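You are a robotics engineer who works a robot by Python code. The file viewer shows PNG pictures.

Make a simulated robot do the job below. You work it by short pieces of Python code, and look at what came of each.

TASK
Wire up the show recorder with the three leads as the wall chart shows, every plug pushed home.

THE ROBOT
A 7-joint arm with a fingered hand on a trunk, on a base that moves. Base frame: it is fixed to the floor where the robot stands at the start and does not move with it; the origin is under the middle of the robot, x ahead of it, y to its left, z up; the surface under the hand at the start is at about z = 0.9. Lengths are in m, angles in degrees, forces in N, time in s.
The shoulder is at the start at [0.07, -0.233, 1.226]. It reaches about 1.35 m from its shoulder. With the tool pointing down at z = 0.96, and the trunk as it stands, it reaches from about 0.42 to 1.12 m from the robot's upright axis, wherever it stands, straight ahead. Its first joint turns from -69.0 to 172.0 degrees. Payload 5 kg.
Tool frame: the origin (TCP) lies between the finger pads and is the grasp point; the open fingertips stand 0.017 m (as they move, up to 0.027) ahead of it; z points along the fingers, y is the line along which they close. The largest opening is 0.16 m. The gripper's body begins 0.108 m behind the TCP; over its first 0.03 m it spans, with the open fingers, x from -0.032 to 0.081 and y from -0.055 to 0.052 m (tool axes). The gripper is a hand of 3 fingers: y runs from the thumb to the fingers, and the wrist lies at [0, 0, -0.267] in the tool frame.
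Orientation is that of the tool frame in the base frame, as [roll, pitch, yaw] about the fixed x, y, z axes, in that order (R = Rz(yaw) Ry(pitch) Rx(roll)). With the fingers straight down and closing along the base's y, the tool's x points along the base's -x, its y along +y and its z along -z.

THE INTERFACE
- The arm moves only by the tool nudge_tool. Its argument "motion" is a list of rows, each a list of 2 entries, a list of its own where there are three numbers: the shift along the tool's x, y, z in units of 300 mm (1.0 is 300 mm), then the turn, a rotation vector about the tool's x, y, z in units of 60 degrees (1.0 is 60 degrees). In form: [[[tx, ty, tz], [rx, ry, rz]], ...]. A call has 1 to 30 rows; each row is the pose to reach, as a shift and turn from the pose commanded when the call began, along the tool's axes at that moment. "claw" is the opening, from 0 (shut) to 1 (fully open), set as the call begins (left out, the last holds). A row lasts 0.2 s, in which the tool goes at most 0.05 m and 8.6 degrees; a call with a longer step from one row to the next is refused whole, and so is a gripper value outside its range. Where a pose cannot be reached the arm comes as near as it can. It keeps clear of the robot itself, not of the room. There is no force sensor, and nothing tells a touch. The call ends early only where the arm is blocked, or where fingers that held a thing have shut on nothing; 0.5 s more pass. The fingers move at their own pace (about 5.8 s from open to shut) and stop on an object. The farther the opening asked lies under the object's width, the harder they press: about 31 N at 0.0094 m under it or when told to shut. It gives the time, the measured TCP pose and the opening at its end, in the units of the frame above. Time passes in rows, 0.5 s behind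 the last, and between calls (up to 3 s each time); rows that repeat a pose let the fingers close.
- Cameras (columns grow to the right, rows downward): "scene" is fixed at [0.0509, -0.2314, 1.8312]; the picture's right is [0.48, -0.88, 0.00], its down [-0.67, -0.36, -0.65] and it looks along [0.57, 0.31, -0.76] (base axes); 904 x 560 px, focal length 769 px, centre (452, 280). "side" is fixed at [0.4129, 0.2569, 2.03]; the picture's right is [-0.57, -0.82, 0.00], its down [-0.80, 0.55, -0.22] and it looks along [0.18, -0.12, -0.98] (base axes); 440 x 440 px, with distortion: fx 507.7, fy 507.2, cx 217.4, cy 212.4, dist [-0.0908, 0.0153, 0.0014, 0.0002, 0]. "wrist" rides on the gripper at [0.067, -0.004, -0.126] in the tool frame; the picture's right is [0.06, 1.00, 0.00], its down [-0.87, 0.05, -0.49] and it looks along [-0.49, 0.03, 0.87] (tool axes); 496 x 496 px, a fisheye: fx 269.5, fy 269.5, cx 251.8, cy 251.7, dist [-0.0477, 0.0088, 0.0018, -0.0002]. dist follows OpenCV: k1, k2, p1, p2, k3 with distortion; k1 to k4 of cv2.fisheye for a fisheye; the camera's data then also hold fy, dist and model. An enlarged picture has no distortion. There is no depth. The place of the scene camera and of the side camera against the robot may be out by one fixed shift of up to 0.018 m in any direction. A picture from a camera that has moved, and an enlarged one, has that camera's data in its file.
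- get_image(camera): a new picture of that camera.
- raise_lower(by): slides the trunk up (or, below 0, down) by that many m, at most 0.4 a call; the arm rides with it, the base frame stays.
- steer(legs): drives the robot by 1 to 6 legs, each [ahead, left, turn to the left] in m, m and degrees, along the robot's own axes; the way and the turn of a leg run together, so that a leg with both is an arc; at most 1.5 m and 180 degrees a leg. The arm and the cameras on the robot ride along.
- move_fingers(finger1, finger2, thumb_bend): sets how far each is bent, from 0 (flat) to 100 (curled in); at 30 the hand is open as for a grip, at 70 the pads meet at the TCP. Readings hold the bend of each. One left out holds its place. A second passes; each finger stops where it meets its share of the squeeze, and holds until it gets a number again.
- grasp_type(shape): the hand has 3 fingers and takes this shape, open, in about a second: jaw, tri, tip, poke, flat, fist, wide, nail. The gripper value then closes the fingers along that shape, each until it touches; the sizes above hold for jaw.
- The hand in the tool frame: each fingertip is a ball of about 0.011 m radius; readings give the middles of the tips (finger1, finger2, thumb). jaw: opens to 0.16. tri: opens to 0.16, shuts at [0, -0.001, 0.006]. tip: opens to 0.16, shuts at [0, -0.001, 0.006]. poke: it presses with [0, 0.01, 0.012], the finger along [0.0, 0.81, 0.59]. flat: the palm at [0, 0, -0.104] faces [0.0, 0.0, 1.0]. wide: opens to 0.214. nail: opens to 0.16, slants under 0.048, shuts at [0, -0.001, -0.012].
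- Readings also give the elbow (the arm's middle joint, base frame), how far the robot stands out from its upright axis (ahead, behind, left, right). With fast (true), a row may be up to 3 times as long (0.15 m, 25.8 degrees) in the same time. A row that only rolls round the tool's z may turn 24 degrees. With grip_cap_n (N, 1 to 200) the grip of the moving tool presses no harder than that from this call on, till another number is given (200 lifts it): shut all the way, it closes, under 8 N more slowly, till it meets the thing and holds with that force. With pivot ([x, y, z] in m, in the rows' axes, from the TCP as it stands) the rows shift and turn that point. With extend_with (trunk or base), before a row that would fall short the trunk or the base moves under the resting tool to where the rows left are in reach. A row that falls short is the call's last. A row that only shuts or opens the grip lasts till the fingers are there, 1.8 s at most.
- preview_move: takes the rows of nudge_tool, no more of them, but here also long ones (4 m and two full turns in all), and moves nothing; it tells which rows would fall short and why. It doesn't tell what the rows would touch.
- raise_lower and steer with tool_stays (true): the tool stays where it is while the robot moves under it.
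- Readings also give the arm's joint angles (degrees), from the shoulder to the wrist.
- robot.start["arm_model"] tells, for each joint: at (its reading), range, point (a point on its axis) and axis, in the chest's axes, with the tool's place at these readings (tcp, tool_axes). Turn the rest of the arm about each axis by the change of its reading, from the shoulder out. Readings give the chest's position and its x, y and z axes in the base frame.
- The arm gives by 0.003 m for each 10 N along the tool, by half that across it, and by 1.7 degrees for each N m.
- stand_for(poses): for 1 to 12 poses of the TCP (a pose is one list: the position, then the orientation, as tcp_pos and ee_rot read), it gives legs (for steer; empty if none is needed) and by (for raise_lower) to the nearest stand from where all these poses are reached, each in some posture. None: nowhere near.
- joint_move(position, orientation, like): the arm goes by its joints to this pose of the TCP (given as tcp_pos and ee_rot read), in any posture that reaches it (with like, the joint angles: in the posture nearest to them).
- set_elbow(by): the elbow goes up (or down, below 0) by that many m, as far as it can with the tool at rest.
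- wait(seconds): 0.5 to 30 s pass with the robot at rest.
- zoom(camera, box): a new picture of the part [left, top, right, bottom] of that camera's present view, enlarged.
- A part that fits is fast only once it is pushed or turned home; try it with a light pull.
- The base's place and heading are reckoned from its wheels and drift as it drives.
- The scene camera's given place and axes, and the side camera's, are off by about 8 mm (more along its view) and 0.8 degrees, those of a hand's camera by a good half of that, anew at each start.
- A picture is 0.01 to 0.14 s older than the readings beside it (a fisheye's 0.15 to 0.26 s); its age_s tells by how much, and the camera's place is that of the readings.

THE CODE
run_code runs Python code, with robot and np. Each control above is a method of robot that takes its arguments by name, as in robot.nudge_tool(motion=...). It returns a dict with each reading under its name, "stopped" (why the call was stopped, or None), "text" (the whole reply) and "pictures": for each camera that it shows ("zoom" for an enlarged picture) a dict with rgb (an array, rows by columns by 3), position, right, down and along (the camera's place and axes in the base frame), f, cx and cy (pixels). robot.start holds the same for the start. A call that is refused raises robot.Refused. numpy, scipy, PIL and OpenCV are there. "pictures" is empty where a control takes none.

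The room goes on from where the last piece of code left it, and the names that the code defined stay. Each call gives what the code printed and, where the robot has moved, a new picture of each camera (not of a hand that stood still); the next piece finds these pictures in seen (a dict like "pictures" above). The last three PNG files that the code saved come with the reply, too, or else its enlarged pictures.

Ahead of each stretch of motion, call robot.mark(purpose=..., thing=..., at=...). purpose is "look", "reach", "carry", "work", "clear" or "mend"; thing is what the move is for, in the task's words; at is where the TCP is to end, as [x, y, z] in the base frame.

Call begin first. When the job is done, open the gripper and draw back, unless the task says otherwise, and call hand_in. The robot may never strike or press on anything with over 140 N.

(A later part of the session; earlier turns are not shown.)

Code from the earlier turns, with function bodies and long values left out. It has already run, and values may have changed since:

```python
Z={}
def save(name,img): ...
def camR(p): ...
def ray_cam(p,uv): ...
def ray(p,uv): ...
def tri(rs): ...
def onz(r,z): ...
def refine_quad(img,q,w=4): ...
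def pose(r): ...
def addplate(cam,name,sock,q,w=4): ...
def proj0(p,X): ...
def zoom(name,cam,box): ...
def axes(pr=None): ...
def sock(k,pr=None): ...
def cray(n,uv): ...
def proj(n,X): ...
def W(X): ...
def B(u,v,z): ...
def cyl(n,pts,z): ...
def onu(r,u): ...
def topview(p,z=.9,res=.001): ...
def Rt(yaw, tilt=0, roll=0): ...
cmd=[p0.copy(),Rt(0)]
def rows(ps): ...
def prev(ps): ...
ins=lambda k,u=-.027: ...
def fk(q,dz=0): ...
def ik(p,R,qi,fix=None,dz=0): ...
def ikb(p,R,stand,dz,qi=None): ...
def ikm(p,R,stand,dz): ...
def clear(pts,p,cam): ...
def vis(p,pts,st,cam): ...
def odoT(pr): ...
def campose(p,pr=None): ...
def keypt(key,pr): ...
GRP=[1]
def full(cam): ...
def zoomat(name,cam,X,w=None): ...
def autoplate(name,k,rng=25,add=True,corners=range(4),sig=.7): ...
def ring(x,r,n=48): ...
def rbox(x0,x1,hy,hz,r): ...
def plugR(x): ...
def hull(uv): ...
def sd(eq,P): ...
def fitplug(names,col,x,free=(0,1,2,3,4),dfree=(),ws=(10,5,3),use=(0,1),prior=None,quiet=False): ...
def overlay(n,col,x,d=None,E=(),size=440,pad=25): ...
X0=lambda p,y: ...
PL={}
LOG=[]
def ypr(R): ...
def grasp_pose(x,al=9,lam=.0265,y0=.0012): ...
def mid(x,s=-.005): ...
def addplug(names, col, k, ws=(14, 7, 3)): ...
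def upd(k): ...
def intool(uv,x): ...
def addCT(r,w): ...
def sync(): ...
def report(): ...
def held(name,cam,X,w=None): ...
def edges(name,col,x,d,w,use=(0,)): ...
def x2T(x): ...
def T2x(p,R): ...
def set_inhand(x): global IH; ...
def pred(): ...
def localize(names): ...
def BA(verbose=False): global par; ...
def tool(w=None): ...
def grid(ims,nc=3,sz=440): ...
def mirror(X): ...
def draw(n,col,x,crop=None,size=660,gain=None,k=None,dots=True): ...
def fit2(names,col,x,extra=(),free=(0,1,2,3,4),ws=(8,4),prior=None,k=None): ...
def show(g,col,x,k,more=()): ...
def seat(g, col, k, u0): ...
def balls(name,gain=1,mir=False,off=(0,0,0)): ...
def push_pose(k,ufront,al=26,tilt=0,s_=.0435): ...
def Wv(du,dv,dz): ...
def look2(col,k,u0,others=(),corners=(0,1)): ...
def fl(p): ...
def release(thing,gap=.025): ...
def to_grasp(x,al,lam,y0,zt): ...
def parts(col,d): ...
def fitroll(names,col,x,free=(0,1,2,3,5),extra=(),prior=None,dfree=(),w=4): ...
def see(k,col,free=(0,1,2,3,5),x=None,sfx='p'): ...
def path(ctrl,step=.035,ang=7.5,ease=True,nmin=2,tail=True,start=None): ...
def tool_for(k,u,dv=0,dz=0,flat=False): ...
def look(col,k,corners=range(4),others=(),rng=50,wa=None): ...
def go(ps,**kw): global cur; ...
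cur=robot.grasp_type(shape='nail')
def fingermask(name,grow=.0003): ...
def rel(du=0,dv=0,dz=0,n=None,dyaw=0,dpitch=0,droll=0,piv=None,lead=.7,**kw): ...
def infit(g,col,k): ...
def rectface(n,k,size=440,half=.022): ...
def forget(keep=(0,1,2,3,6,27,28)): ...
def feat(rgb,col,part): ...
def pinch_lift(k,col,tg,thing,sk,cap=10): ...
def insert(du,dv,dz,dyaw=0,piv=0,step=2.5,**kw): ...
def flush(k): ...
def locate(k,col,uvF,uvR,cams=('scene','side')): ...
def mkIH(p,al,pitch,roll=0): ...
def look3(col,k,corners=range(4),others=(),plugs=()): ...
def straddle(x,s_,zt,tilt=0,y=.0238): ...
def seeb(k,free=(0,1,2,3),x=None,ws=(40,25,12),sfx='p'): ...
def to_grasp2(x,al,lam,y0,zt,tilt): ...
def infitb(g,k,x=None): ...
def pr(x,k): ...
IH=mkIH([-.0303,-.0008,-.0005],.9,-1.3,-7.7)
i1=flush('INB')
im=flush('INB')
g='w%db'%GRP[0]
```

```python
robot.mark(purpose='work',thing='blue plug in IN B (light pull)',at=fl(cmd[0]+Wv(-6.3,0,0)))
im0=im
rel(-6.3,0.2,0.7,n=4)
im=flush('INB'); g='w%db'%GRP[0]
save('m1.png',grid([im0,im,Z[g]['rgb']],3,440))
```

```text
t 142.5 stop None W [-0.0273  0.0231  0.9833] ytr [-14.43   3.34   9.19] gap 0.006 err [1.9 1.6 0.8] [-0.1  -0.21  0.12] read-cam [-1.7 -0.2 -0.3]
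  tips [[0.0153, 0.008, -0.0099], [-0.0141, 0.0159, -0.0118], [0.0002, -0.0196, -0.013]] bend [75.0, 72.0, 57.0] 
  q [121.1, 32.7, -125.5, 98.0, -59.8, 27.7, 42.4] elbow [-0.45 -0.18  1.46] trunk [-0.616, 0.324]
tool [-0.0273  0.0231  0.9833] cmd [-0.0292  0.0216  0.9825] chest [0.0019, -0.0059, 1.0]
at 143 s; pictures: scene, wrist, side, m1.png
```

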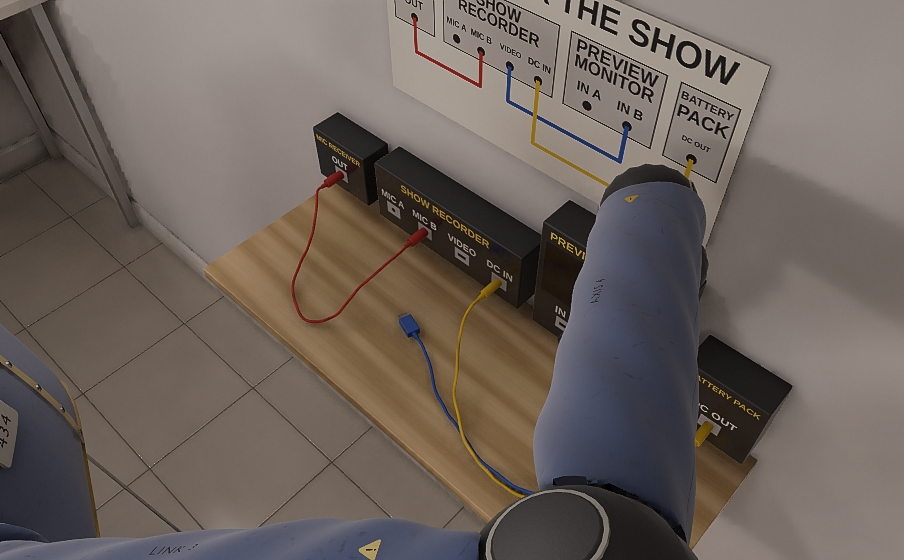

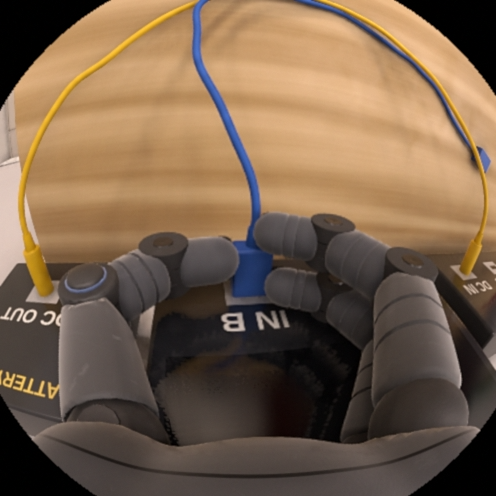

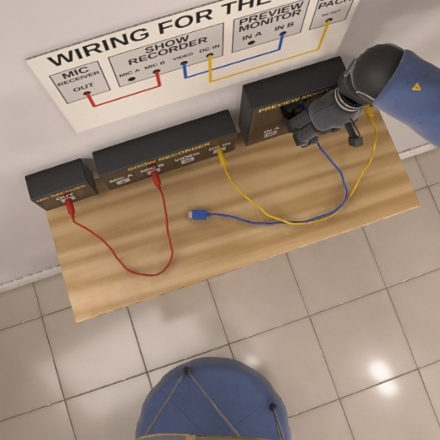

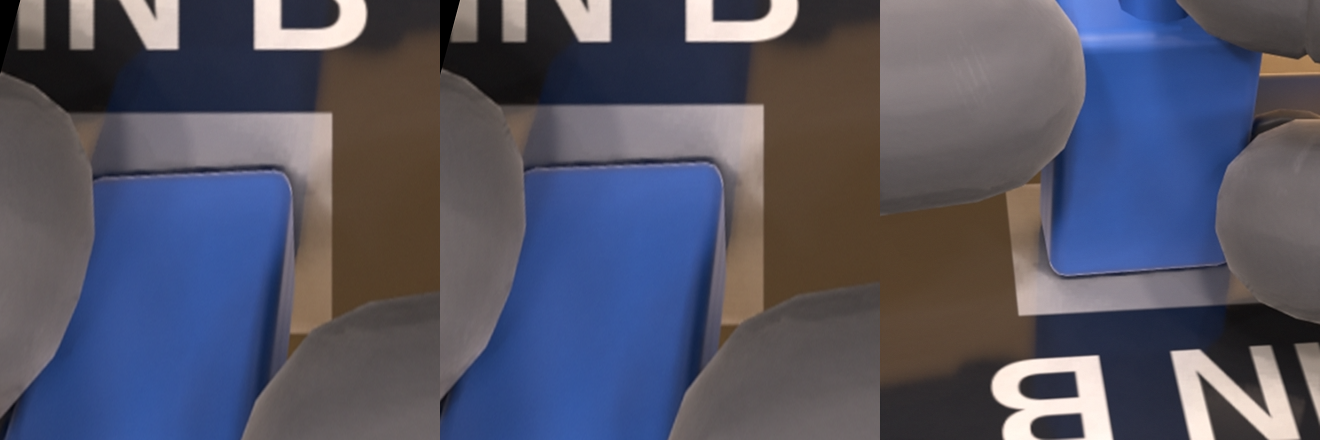

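```python
for r in LOG[-32:]:
    print(r['time'],W(np.array(r['tcp_pos'])),r['chest axes'][2],r['finger_gap'])
i=locate('bL','blue',(406,319),(414,333))
x=PL['bL']; print(W(x[:3]),np.degrees(x[3:]))
ns=['scbL%d'%GRP[0],'sibL%d'%GRP[0]]
save('m1.png',grid([draw(n,'blue',x) for n in ns],2,496))
save('m2.png',topview(full('side'),.905))
```

```text
82.5 [-0.1028 -0.0976  0.9375] [0.001, -0.0062, 1.0] 0.0037
85.1 [-0.2198 -0.2304  0.9804] [0.0001, -0.0066, 1.0] 0.0034
88.4 [-0.0521 -0.1138  0.9799] [0.0015, -0.0062, 1.0] 0.0034
89.8 [-0.0374 -0.1132  0.9796] [0.0015, -0.0062, 1.0] 0.0019
91.8 [-0.0288 -0.1146  0.9788] [0.0009, -0.0057, 1.0] 0.0008
92.6 [-0.0276 -0.1153  0.9805] [-0.0004, -0.0053, 1.0] 0.0008
93.5 [-0.0271 -0.1147  0.9796] [0.0016, -0.0062, 1.0] 0.0007
95.2 [-0.0353 -0.1147  1.0072] [0.0012, -0.0061, 1.0] 0.0209
98.6 [-0.0988  0.3057  0.9272] [0.0025, -0.0043, 1.0] 0.0209
100.1 [-0.0962  0.3047  0.902 ] [0.0026, -0.0044, 1.0] 0.0209
102.0 [-0.0977  0.3053  0.901 ] [0.0023, -0.0043, 1.0] 0.0035
103.6 [-0.0993  0.3054  0.9376] [0.0024, -0.0043, 1.0] 0.0028
106.8 [-0.0498  0.2255  0.9783] [0.0024, -0.0049, 1.0] 0.0017
107.9 [-0.0391  0.2284  0.9792] [0.0024, -0.0048, 1.0] 0.0017
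110.2 [-0.0282  0.2284  0.9806] [0.001, -0.0044, 1.0] 0.0014
111.1 [-0.0289  0.2286  0.9792] [0.0028, -0.005, 1.0] 0.0012
112.8 [-0.037   0.2283  1.0048] [0.0021, -0.0047, 1.0] 0.0233
115.5 [-0.0466  0.0634  0.9285] [0.0017, -0.0056, 1.0] 0.0468
117.0 [-0.0317  0.0647  0.9043] [0.0018, -0.0058, 1.0] 0.0468
120.1 [-0.1066  0.0597  0.9285] [0.0014, -0.0057, 1.0] 0.0436
123.4 [-0.1034  0.0819  0.9256] [0.0017, -0.0056, 1.0] 0.0307
124.9 [-0.103   0.0819  0.9044] [0.0018, -0.0055, 1.0] 0.0307
126.2 [-0.102   0.0835  0.902 ] [0.0018, -0.0055, 1.0] 0.0122
128.3 [-0.1013  0.0828  0.93  ] [0.0017, -0.0055, 1.0] 0.0069
130.8 [-0.191  -0.0299  1.04  ] [0.0002, -0.0059, 1.0] 0.0068
133.5 [-0.2081 -0.1456  1.0511] [0.0, -0.0063, 1.0] 0.0068
137.2 [-0.0542  0.0234  0.9814] [0.0015, -0.0058, 1.0] 0.0068
138.3 [-0.0407  0.0202  0.9784] [0.0017, -0.0058, 1.0] 0.0068
139.1 [-0.0394  0.0218  0.982 ] [0.0016, -0.0058, 1.0] 0.0068
140.8 [-0.0305  0.0212  0.9837] [0.0007, -0.0056, 1.0] 0.007
141.6 [-0.0268  0.0229  0.9834] [0.0001, -0.0053, 1.0] 0.0064
142.5 [-0.029   0.0229  0.983 ] [0.0019, -0.0059, 1.0] 0.006
blue front [0.6403 0.1587 0.9047] W [-0.0992  0.3249  0.9047] ypr [55.6  0.   0. ] dims [0.0104 0.032  0.0069 0.009  0.006  0.0023] med 0.25 n 223
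[-0.0992  0.3249  0.9047] [55.6084  0.      0.    ]
at 143 s; pictures: m1.png, m2.png
```

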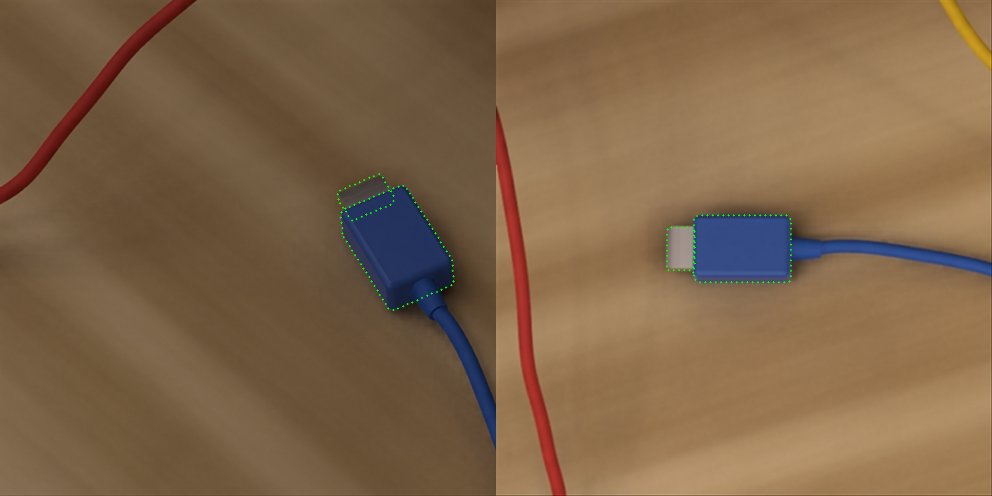

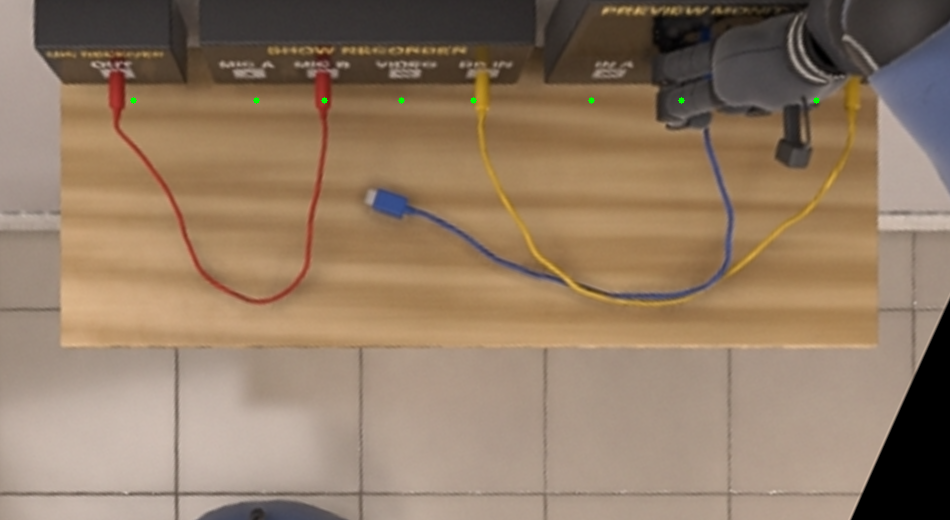

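```python
x=PL['bL']; gp,gR=grasp_pose(x,6,.0275,.0005); gy=ypr(gR)[0]; w=W(gp); print(w,gy)
release('blue plug in IN B',.031)
hov=B(w[0],w[1],.926)
ctrl=[(B(-.085,.03,1.035),Rt(-10,2,4)),(B(-.135,.16,1.04),Rt(28,2,0)),(B(w[0]-.008,w[1],1.01),Rt(gy,2,0)),(hov,Rt(gy,2,0))]
ps=path(ctrl,step=.04)
for p,R in ps: print(W(p),ypr(R).round(1), 'thumb knuckle',W(p+R@np.array([0,-.085,-.07])))
print(len(ps),prev(ps))
```

```text
[-0.1076  0.2988  0.9047] 61.6084443121511
t 144.2 stop None W [-0.0366  0.0215  1.0076] ytr [-14.25   3.15   9.16] gap 0.0299 err [-0.4 -0.1 -0.8] [ 0.08 -0.4   0.08] read-cam [ 1.4 -0.2  1.3]
  tips [[0.0145, 0.026, -0.0108], [-0.0154, 0.0263, -0.0119], [-0.0002, -0.0284, -0.0136]] bend [67.0, 67.0, 52.0] 
  q [122.8, 33.2, -124.7, 98.5, -61.5, 29.0, 42.1] elbow [-0.46 -0.17  1.47] trunk [-0.616, 0.324]
[-0.0411  0.0226  1.0111] [-13.9   3.4   8.6] thumb knuckle [-0.0424 -0.072   1.0676]
[-0.0556  0.0276  1.0185] [-11.9   3.    7.1] thumb knuckle [-0.0532 -0.0654  1.0774]
[-0.0775  0.0426  1.0284] [-6.8  2.4  4.9] thumb knuckle [-0.0666 -0.0475  1.0908]
[-0.0953  0.0648  1.0345] [0.  2.1 3.3] thumb knuckle [-0.0738 -0.0214  1.0995]
[-0.1073  0.0884  1.0372] [7.1 2.  2.2] thumb knuckle [-0.0758  0.0066  1.1038]
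[-0.1162  0.1128  1.0379] [14.1  2.   1.5] thumb knuckle [-0.0753  0.0362  1.1056]
[-0.1226  0.138   1.0373] [21.2  2.   0.9] thumb knuckle [-0.073   0.0676  1.1059]
[-0.1267  0.1643  1.0353] [28.3  2.   0.5] thumb knuckle [-0.0691  0.1009  1.1046]
[-0.128   0.1915  1.0319] [35.4  2.   0.2] thumb knuckle [-0.0634  0.136   1.1017]
[-0.1264  0.2199  1.027 ] [42.5  2.   0. ] thumb knuckle [-0.0556  0.1729  1.0969]
[-0.1223  0.2492  1.0187] [49.6  2.   0. ] thumb knuckle [-0.0462  0.2113  1.0887]
[-0.1169  0.2775  0.9979] [56.5  2.   0. ] thumb knuckle [-0.0368  0.249   1.0678]
[-0.1118  0.2942  0.9646] [60.5  2.   0. ] thumb knuckle [-0.0299  0.2714  1.0346]
[-0.109   0.2982  0.9405] [61.5  2.   0. ] thumb knuckle [-0.0267  0.2768  1.0105]
[-0.1079  0.2988  0.9292] [61.6  2.   0. ] thumb knuckle [-0.0255  0.2775  0.9992]
[-0.1076  0.2988  0.9262] [61.6  2.   0. ] thumb knuckle [-0.0252  0.2776  0.9961]
[-0.1076  0.2988  0.926 ] [61.6  2.   0. ] thumb knuckle [-0.0252  0.2776  0.996 ]
17 every row is in reach
fingertips at the last pose, as now bent (base frame): [[0.594, 0.135, 0.936], [0.608, 0.161, 0.938], [0.649, 0.123, 0.939]]
at 144 s; pictures: scene, wrist, side
```

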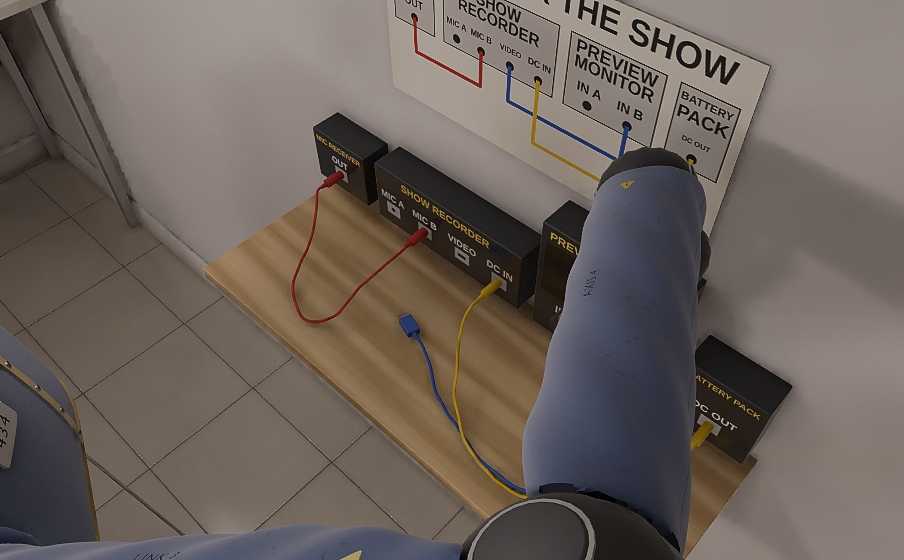

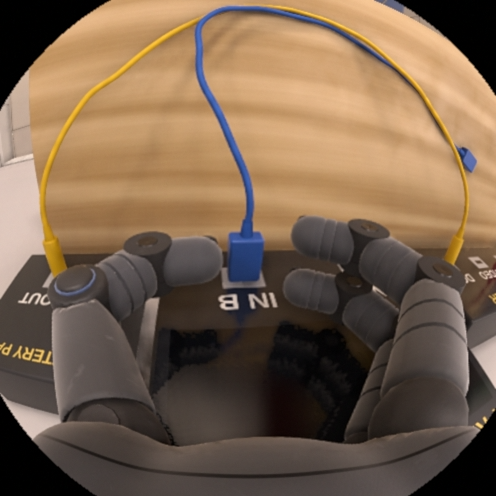

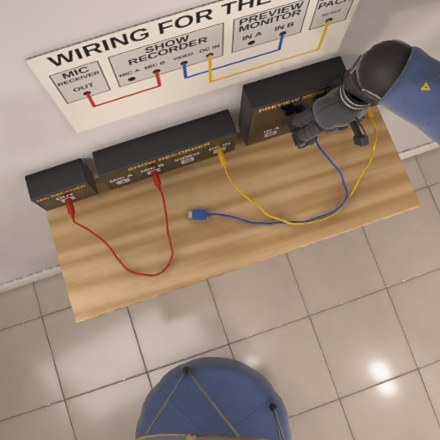

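```python
zoomat('chkINB','wrist',sock('INB')-axes()[0]*.008)
save('m1.png',grid([rectface('chkINB','INB'),Z['chkINB']['rgb']],2,496))
```

```text
at 144 s; pictures: m1.png
```

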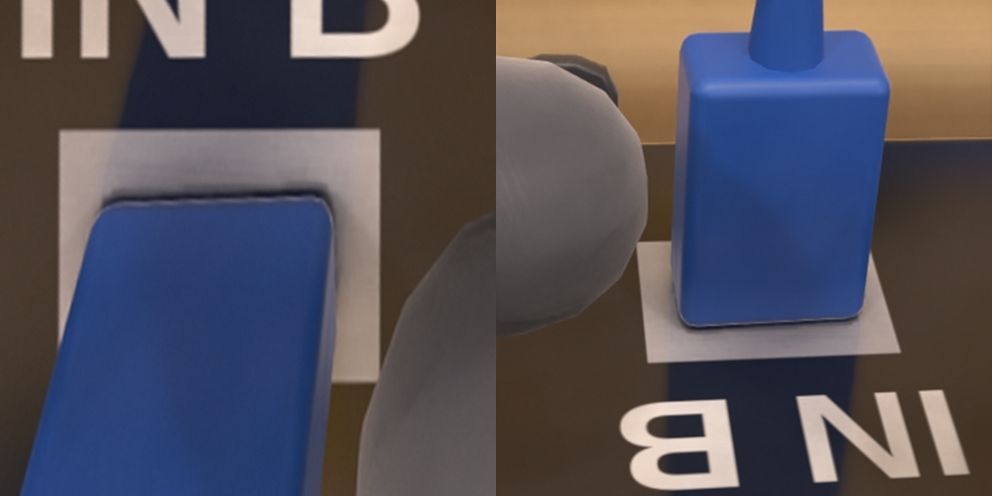

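```python
robot.mark(purpose='reach',thing='second blue plug',at=fl(B(w[0],w[1],.902)))
go(ps)
x=seeb('bL',free=(0,1,3))
```

```text
t 147.9 stop None W [-0.1073  0.2975  0.9254] ytr [61.68  1.72  0.3 ] gap 0.0299 err [ 0.3 -1.3 -0.6] [ 0.07 -0.28  0.3 ] read-cam [0.2 1.  0.4]
  tips [[0.0145, 0.026, -0.0108], [-0.0154, 0.0263, -0.0119], [-0.0002, -0.0284, -0.0136]] bend [67.0, 67.0, 52.0] 
  q [122.0, 12.0, -122.3, 114.8, -53.2, 18.6, 0.8] elbow [-0.33 -0.02  1.5 ] trunk [-0.616, 0.324]
blue front [0.6407 0.1576 0.9047] W [-0.0985  0.3239  0.9047] ypr [55.8  0.   0. ] dims [0.0104 0.032  0.0069 0.009  0.006  0.0023] med 0.44 n 140
tool [-0.1073  0.2975  0.9254] front in tool [-0.0271 -0.0029  0.0215] alpha 5.9
at 148 s; pictures: scene, wrist, side, m1.png
```

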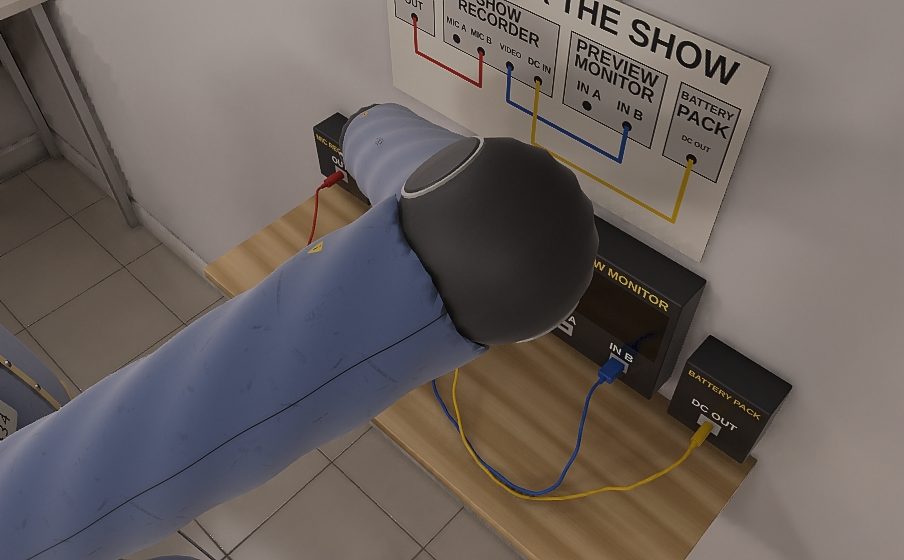

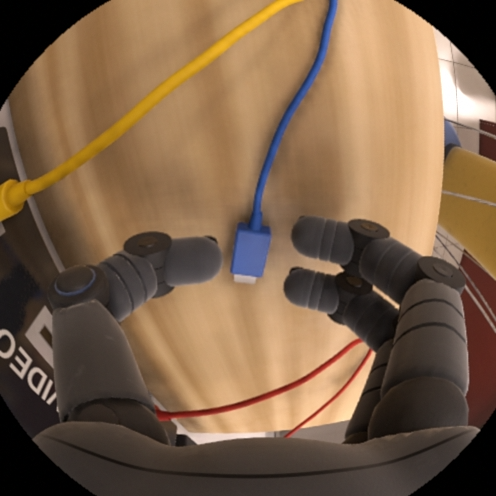

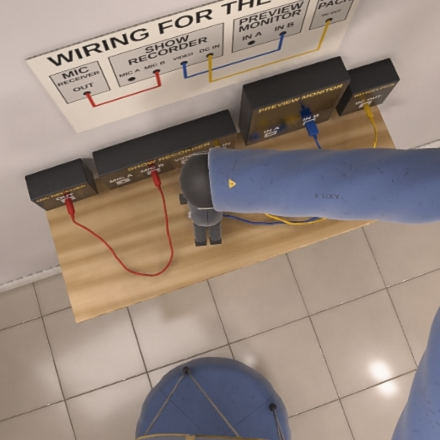

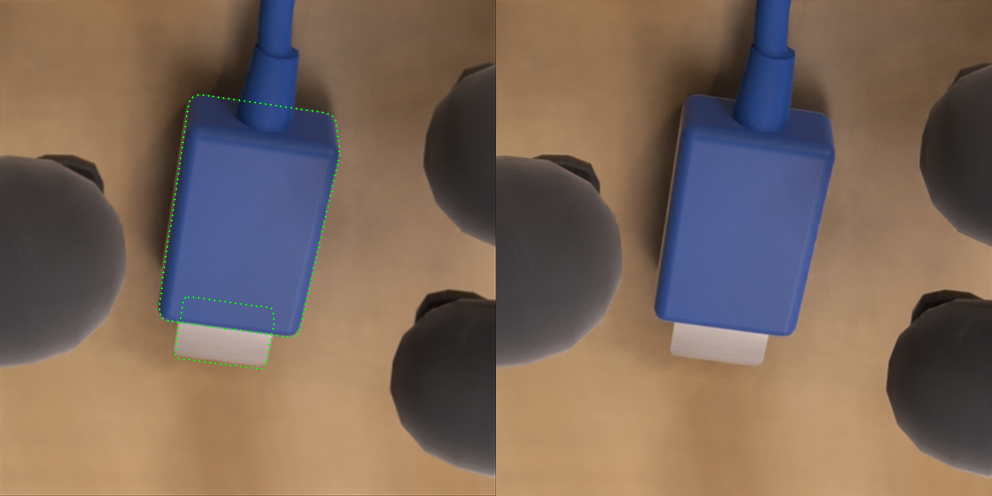

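```python
PL['bL']=x
tg,tR=to_grasp2(x,7,.027,.0005,zt=-.0015,tilt=3)
print(W(tg),ypr(tR))
robot.mark(purpose='reach',thing='second blue plug',at=fl(tg))
ps=path([(tg,tR)],step=.012); print(len(ps))
go(ps)
x2=seeb('bL',free=(0,1,3))
print(W(np.array(cur['tcp_pos'])))
```

```text
[-0.1069  0.2995  0.9038] [62.7164  3.      0.    ]
7
t 149.4 stop None W [-0.1084  0.2988  0.9024] ytr [62.47  2.86  0.44] gap 0.0299 err [-1.4 -0.7 -1.4] [-0.25 -0.14  0.44] read-cam [0.6 1.1 1.3]
  tips [[0.0145, 0.026, -0.0108], [-0.0154, 0.0263, -0.0119], [-0.0002, -0.0284, -0.0136]] bend [67.0, 67.0, 52.0] 
  q [120.0, 12.4, -122.8, 114.9, -52.2, 16.6, -0.3] elbow [-0.32 -0.02  1.49] trunk [-0.616, 0.324]
blue front [0.6383 0.1569 0.9047] W [-0.1006  0.3227  0.9047] ypr [55.7  0.   0. ] dims [0.0104 0.032  0.0069 0.009  0.006  0.0023] med 0.09 n 79
tool [-0.1084  0.2988  0.9024] front in tool [-0.025  -0.0026 -0.0011] alpha 6.7
[-0.1078  0.3     0.9037]
at 149 s; pictures: scene, wrist, side, m1.png
```

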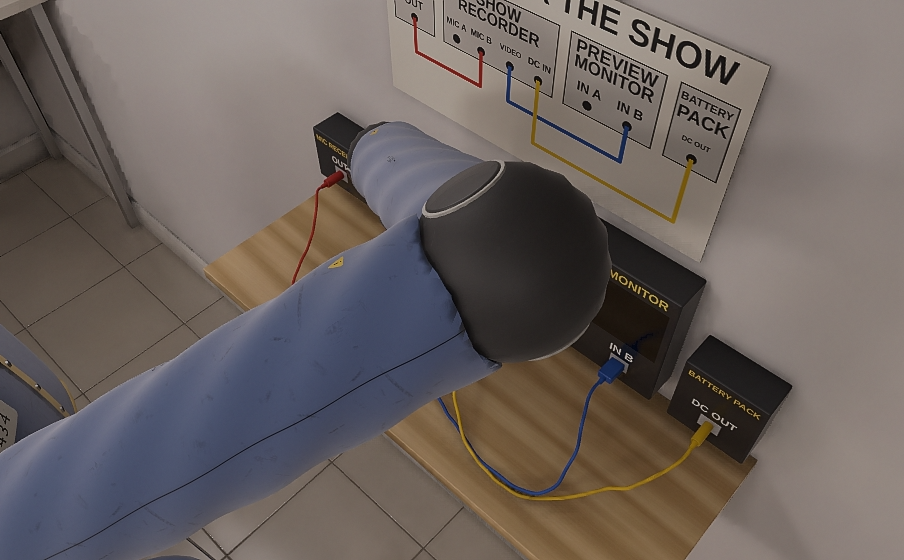

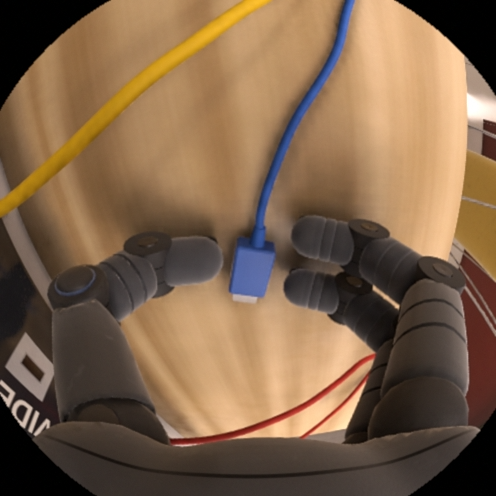

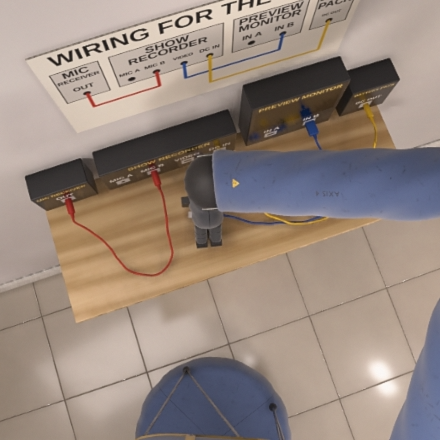

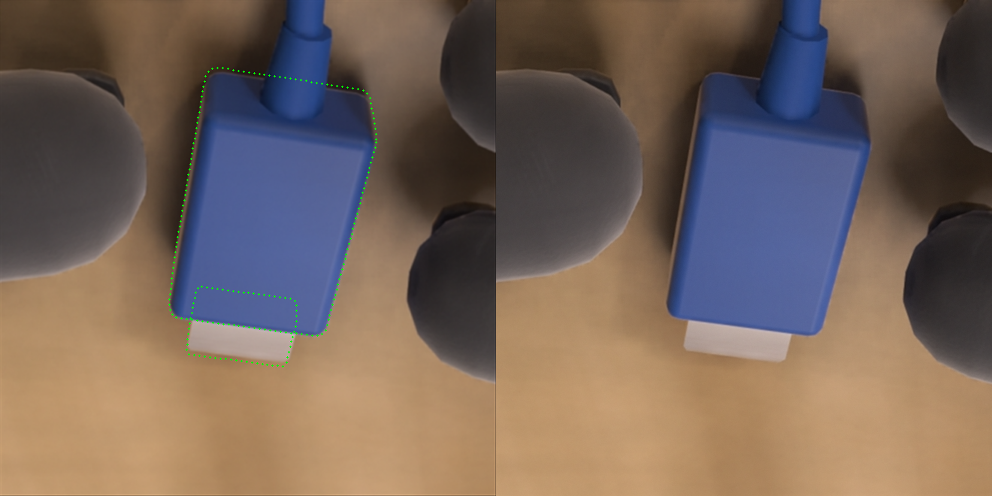

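```python
x3=seeb('bL',free=(0,1,2,3),x=x2-np.r_[0,0,.002,0,0,0])
print([k for k in Z if k.startswith('w6') or k.startswith('w5')])
```

```text
blue front [0.6392 0.1595 0.9017] W [-0.1004  0.3254  0.9017] ypr [55.8  0.   0. ] dims [0.0104 0.032  0.0069 0.009  0.006  0.0023] med 0.42 n 139
tool [-0.1084  0.2988  0.9024] front in tool [-0.0276 -0.0023  0.0021] alpha 6.6
['w5', 'w6', 'w6OUT', 'w6MICB', 'w6y', 'w6a', 'w6b', 'w6c', 'w50p', 'w51p', 'w52p', 'w53b', 'w53INA', 'w53a', 'w53MICA', 'w53bR', 'w53c', 'w54b', 'w54MICA', 'w54bR', 'w54a', 'w55b', 'w56b', 'w58INA', 'w58INB', 'w58bR', 'w59', 'w60p', 'w61p', 'w62p', 'w63p', 'w64p', 'w65p', 'w67b', 'w67a', 'w68b', 'w68a', 'w69b', 'w69a']
at 149 s; pictures: m1.png
```

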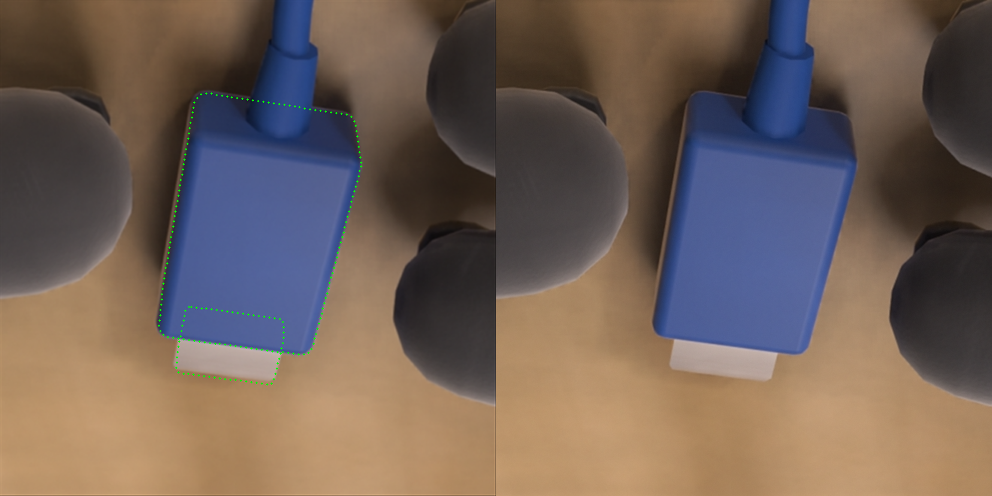

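```python
tg=cmd[0]+np.array([0,0,-.002])
go([(tg,cmd[1])]*4,claw=0,grip_cap_n=10)
xm=(x2+x3)/2
x4=seeb('bL',free=(0,1,2,3),x=xm,ws=(25,12))
print(W(np.array(cur['tcp_pos'])))
```

```text
t 150.7 stop None W [-0.1077  0.2998  0.9019] ytr [62.5   3.    0.35] gap 0.0138 err [-0.8  0.3  0.1] [-0.22 -0.    0.35] read-cam [ 0.2 -0.2  0.8]
  tips [[0.0146, 0.0123, -0.0121], [-0.0148, 0.0178, -0.0117], [0.0003, -0.0212, -0.013]] bend [73.0, 71.0, 56.0] 
  q [119.8, 12.3, -122.9, 114.8, -52.1, 16.5, -0.4] elbow [-0.32 -0.02  1.48] trunk [-0.616, 0.324]
blue front [0.6406 0.1591 0.904 ] W [-0.0989  0.3253  0.904 ] ypr [51.3  0.   0. ] dims [0.0104 0.032  0.0069 0.009  0.006  0.0023] med 0.16 n 73
tool [-0.1077  0.2998  0.9019] front in tool [-0.0269 -0.0033 -0.0007] alpha 11.2
[-0.1075  0.2996  0.9027]
at 151 s; pictures: scene, wrist, side, m1.png
```

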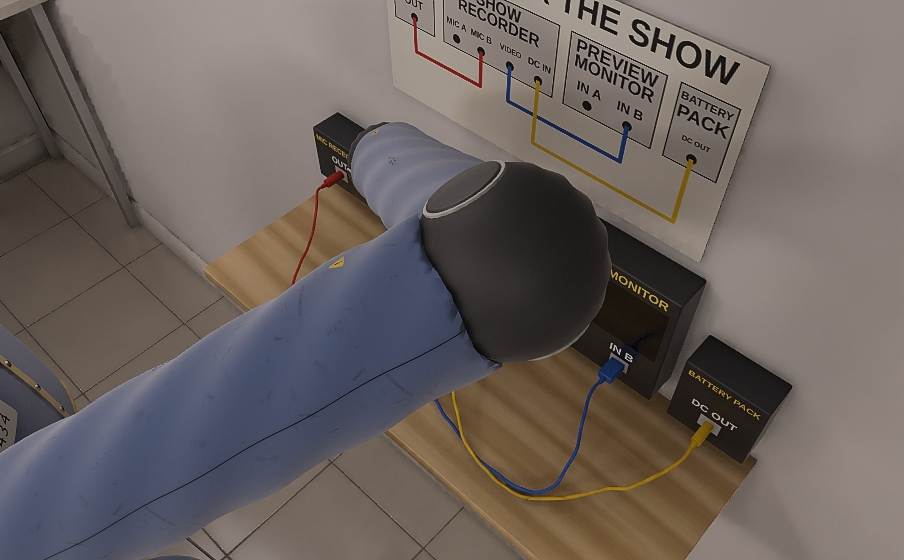

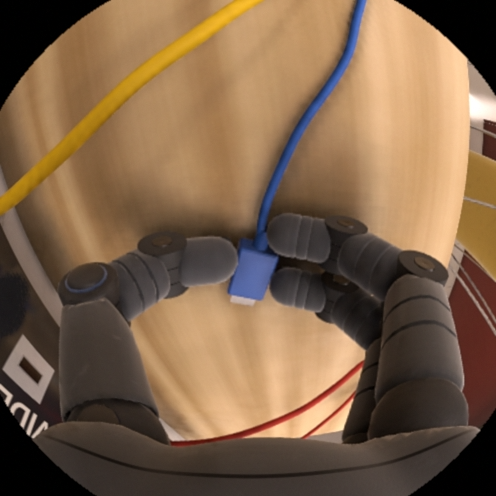

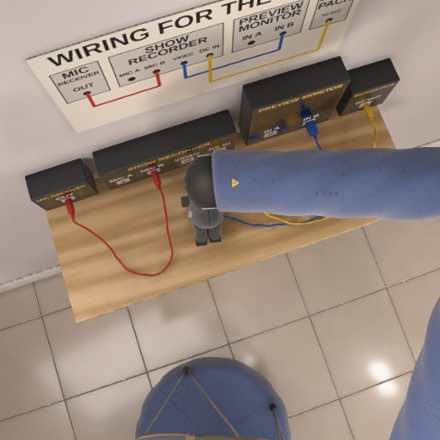

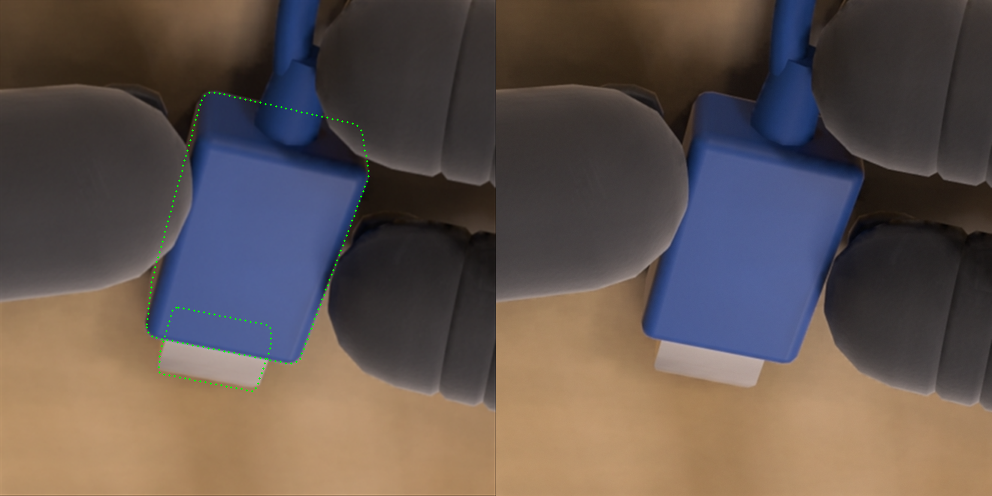

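```python
set_inhand(x4)
tp,tR=tool_for('VIDEO',-.023,flat=True)
robot.mark(purpose='carry',thing='second blue plug to VIDEO',at=fl(tp))
c0=[cmd[0].copy(),cmd[1].copy()]
go([(c0[0]+np.array([0,0,h/1000]),c0[1]) for h in (2,6,13,21,29,32,32.3)],grip_cap_n=14)
x5=seeb('bL',free=range(6),x=pred(),ws=(25,12))
```

```text
in hand [-0.0269 -0.0033 -0.0007] [-11.2  -2.9  -0.9]
t 152.7 stop None W [-0.1073  0.2987  0.9348] ytr [62.92  2.99  0.27] gap 0.0108 err [-0.4 -0.8  0.8] [ 0.2  -0.01  0.27] read-cam [-0.7  0.4 -0.7]
  tips [[0.0146, 0.0117, -0.0116], [-0.0149, 0.0173, -0.0117], [0.0001, -0.0196, -0.0138]] bend [74.0, 72.0, 57.0] 
  q [122.4, 13.0, -122.0, 115.1, -52.6, 19.3, -0.7] elbow [-0.33 -0.02  1.51] trunk [-0.616, 0.324]
blue front [0.6403 0.1583 0.9382] W [-0.0991  0.3245  0.9382] ypr [54.3  1.5 -2.7] dims [0.0104 0.032  0.0069 0.009  0.006  0.0023] med 0.15 n 72
tool [-0.1073  0.2987  0.9348] front in tool [-0.027  -0.0029 -0.0019] alpha 8.6
at 153 s; pictures: scene, wrist, side, m1.png
```

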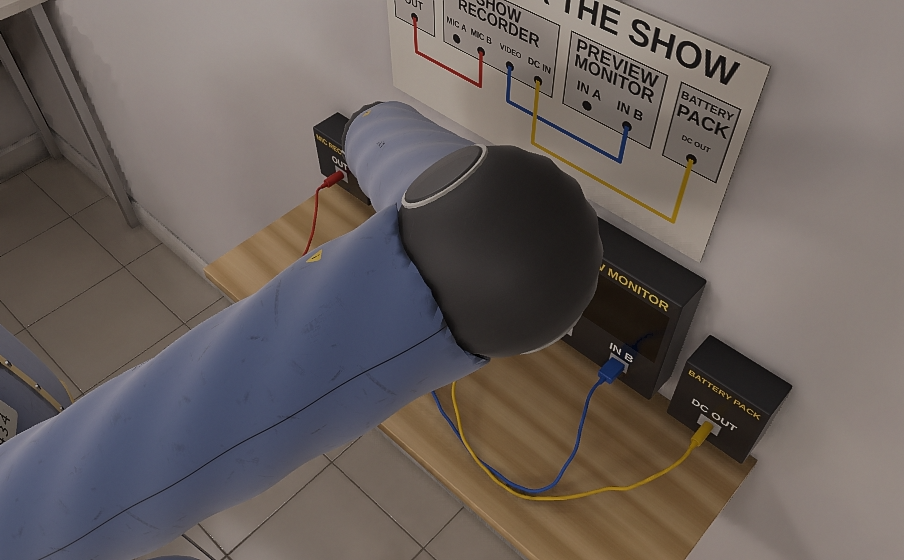

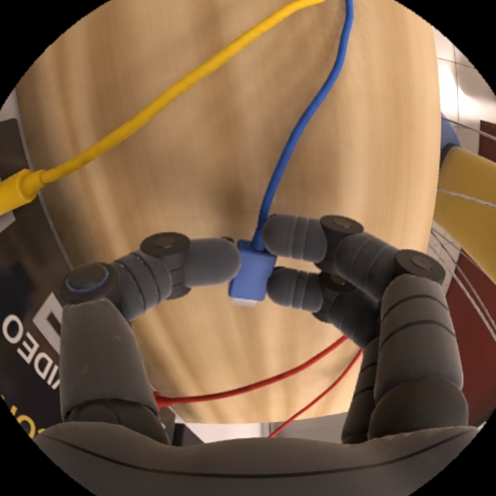

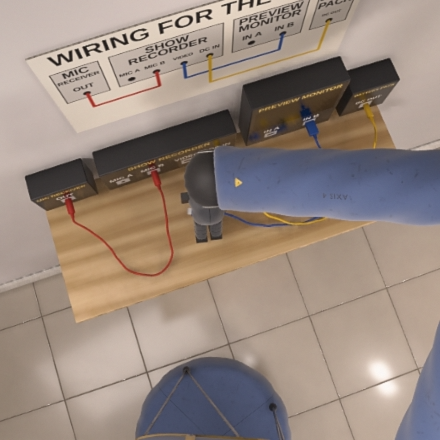

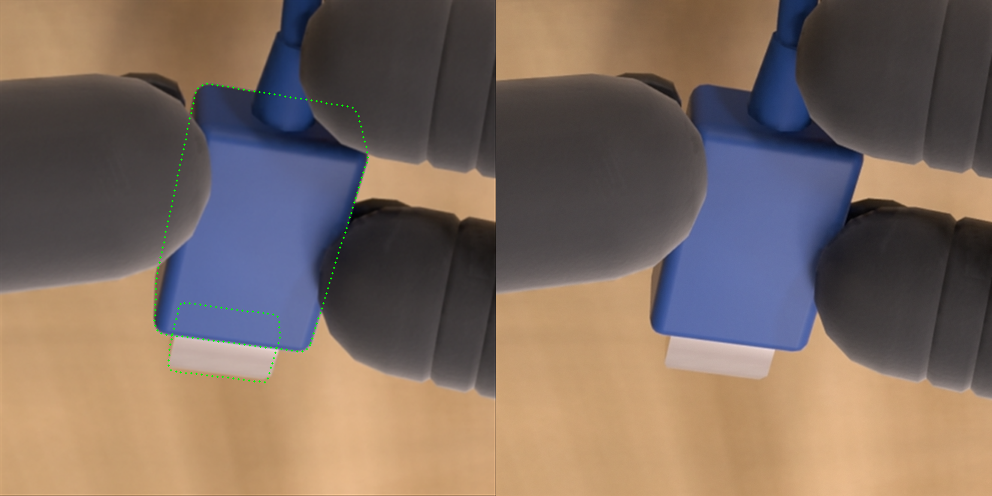

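```python
set_inhand(x5)
tp,tR=tool_for('VIDEO',-.023,flat=True); y=ypr(tR); w=W(tp); print(w,y)
ctrl=[(B(-.108,.299,.975),Rt(45,y[1],0)),(B(-.09,w[1],w[2]),Rt(y[0],y[1],y[2])),(tp,tR)]
ps=path(ctrl,step=.02,ang=7)
for p,R in ps: print(W(p),ypr(R).round(1), 'thumb knuckle',W(p+R@np.array([0,-.085,-.06])),'joint',W(p+R@np.array([0,-.055,-.02])))
print(len(ps),prev(ps))
```

```text
in hand [-0.027  -0.0029 -0.0019] [-8.6 -1.4 -3.4]
[-0.0501  0.2978  0.9805] [-6.9796  1.9233  3.1343]
[-0.107   0.2995  0.9363] [61.7  2.9  0. ] thumb knuckle [-0.0247  0.2778  0.9962] joint [-0.0535  0.2864  0.9563]
[-0.107   0.2994  0.9425] [58.8  2.8  0. ] thumb knuckle [-0.0259  0.2737  1.0024] joint [-0.0543  0.2836  0.9624]
[-0.1068  0.2993  0.9518] [53.5  2.5  0.1] thumb knuckle [-0.0283  0.2664  1.0116] joint [-0.0557  0.2788  0.9717]
[-0.1061  0.2991  0.961 ] [47.   2.3  0.3] thumb knuckle [-0.0316  0.2576  1.0206] joint [-0.0576  0.273   0.9807]
[-0.105   0.2989  0.9678] [40.4  2.1  0.5] thumb knuckle [-0.0354  0.2492  1.0271] joint [-0.0597  0.2674  0.9873]
[-0.1035  0.2988  0.9727] [33.9  2.   0.8] thumb knuckle [-0.0397  0.2414  1.0315] joint [-0.062   0.2623  0.9919]
[-0.1017  0.2986  0.9758] [27.3  2.   1.1] thumb knuckle [-0.0446  0.2341  1.0342] joint [-0.0645  0.2576  0.9948]
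[-0.0996  0.2985  0.9775] [20.7  1.9  1.5] thumb knuckle [-0.05    0.2276  1.0353] joint [-0.0673  0.2533  0.9961]
[-0.0969  0.2983  0.9783] [14.2  1.9  1.9] thumb knuckle [-0.0556  0.2219  1.0355] joint [-0.0699  0.2497  0.9965]
[-0.0926  0.2982  0.979 ] [7.6 1.9 2.3] thumb knuckle [-0.06    0.2171  1.0356] joint [-0.0712  0.2467  0.9968]
[-0.0849  0.298   0.9797] [1.1 1.9 2.6] thumb knuckle [-0.0617  0.2134  1.0357] joint [-0.0696  0.2443  0.9971]
[-0.0695  0.2979  0.9803] [-5.1  1.9  3. ] thumb knuckle [-0.0554  0.2109  1.0357] joint [-0.0599  0.2427  0.9974]
[-0.0573  0.2978  0.9805] [-6.8  1.9  3.1] thumb knuckle [-0.0458  0.2104  1.0358] joint [-0.0494  0.2424  0.9975]
[-0.0517  0.2978  0.9805] [-7.   1.9  3.1] thumb knuckle [-0.0405  0.2104  1.0358] joint [-0.044   0.2423  0.9975]
[-0.0502  0.2978  0.9805] [-7.   1.9  3.1] thumb knuckle [-0.039   0.2104  1.0358] joint [-0.0425  0.2423  0.9975]
[-0.0501  0.2978  0.9805] [-7.   1.9  3.1] thumb knuckle [-0.0389  0.2104  1.0358] joint [-0.0424  0.2423  0.9975]
16 every row is in reach
fingertips at the last pose, as now bent (base frame): [[0.666, 0.133, 0.992], [0.696, 0.134, 0.993], [0.677, 0.101, 0.992]]
at 153 s; pictures: scene, wrist, side
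```

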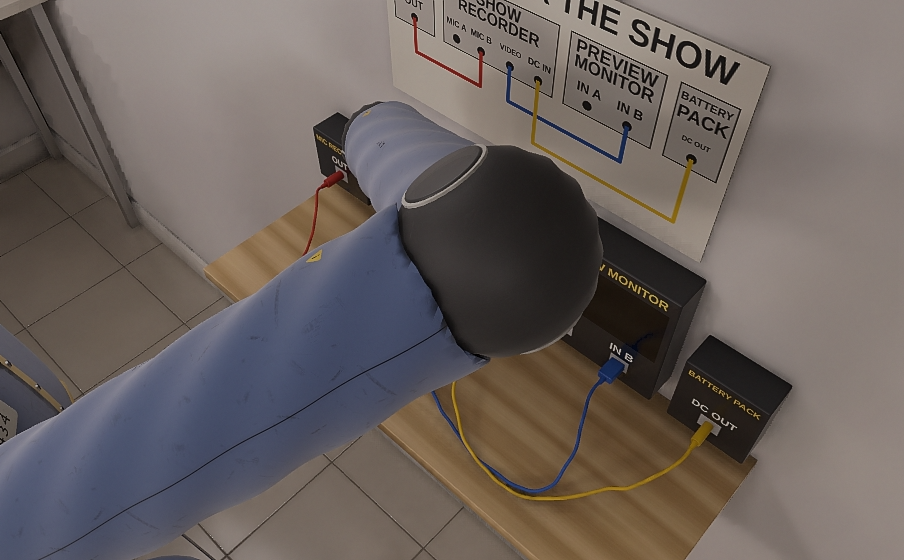

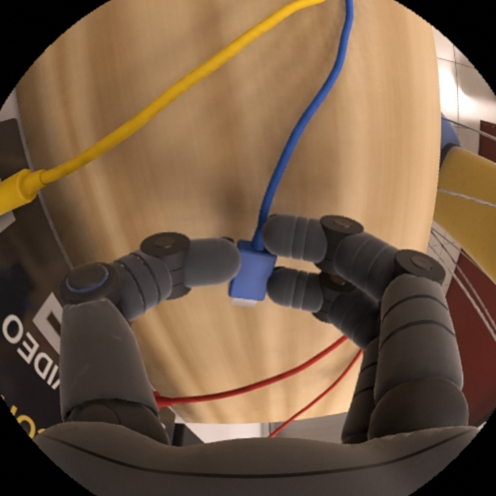

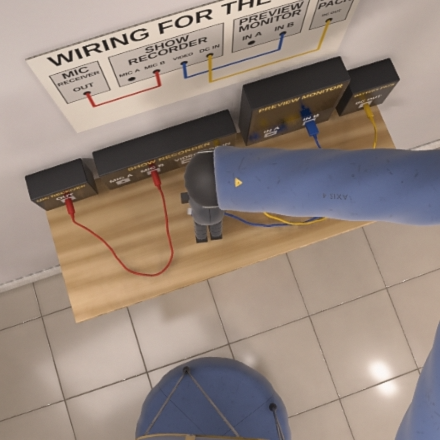

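```python
robot.mark(purpose='carry',thing='second blue plug to VIDEO',at=fl(tp))
go(ps)
g=look3('blue','VIDEO')
IH0=IH
xp=pred(); pr(xp,'VIDEO')
x6=infitb(g,'VIDEO')
save('m2.png',grid([draw(g+'a','blue',xp),Z[g+'a']['rgb'],rectface(g+'b','VIDEO')],3,440))
```

```text
t 156.5 stop None W [-0.0514  0.2979  0.9801] ytr [-7.14  1.63  3.13] gap 0.0104 err [-1.3  0.1 -0.4] [-0.16 -0.29 -0.01] read-cam [-0.2 -0.3  0.2]
  tips [[0.0146, 0.0117, -0.0116], [-0.0149, 0.0173, -0.0117], [0.0001, -0.0196, -0.0138]] bend [74.0, 72.0, 57.0] 
  q [119.7, 13.8, -114.9, 107.0, -61.5, 22.4, 62.7] elbow [-0.33 -0.03  1.49] trunk [-0.616, 0.324]
w78b VIDEO shift [18.4 -2.4] score 50.0 shape 1.8
G78 [ 1.003  -1.9579 -0.7448  0.2398 -1.1478  0.7297] +- [0.48 0.49 0.38 2.57 2.69 2.16] rms 0.19
tool [-0.0499  0.2961  0.9794] cmd [-0.0501  0.2978  0.9805] chest [0.0025, -0.0045, 1.0]
front-sock [-22.8  -1.8  -1.7] tip-sock [-13.8  -1.9  -1.8] ypr err [-0.2 -0.3 -0.1]
blue front [0.7061 0.1118 0.9825] W [-0.0232  0.2973  0.9825] ypr [-15.2  -0.6   1.6] dims [0.0104 0.032  0.0069 0.009  0.006  0.0023] med 0.21 n 69
in hand [-0.0267 -0.0025 -0.0025] [-8.  -1.7 -1.7]
   front-sock [-23.2  -1.5  -1.1] tip-sock [-14.2  -1.5  -1.2] yaw,pitch,roll err [ 0.4 -0.6  1.6]
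at 157 s; pictures: scene, wrist, side, m1.png, m2.png
```

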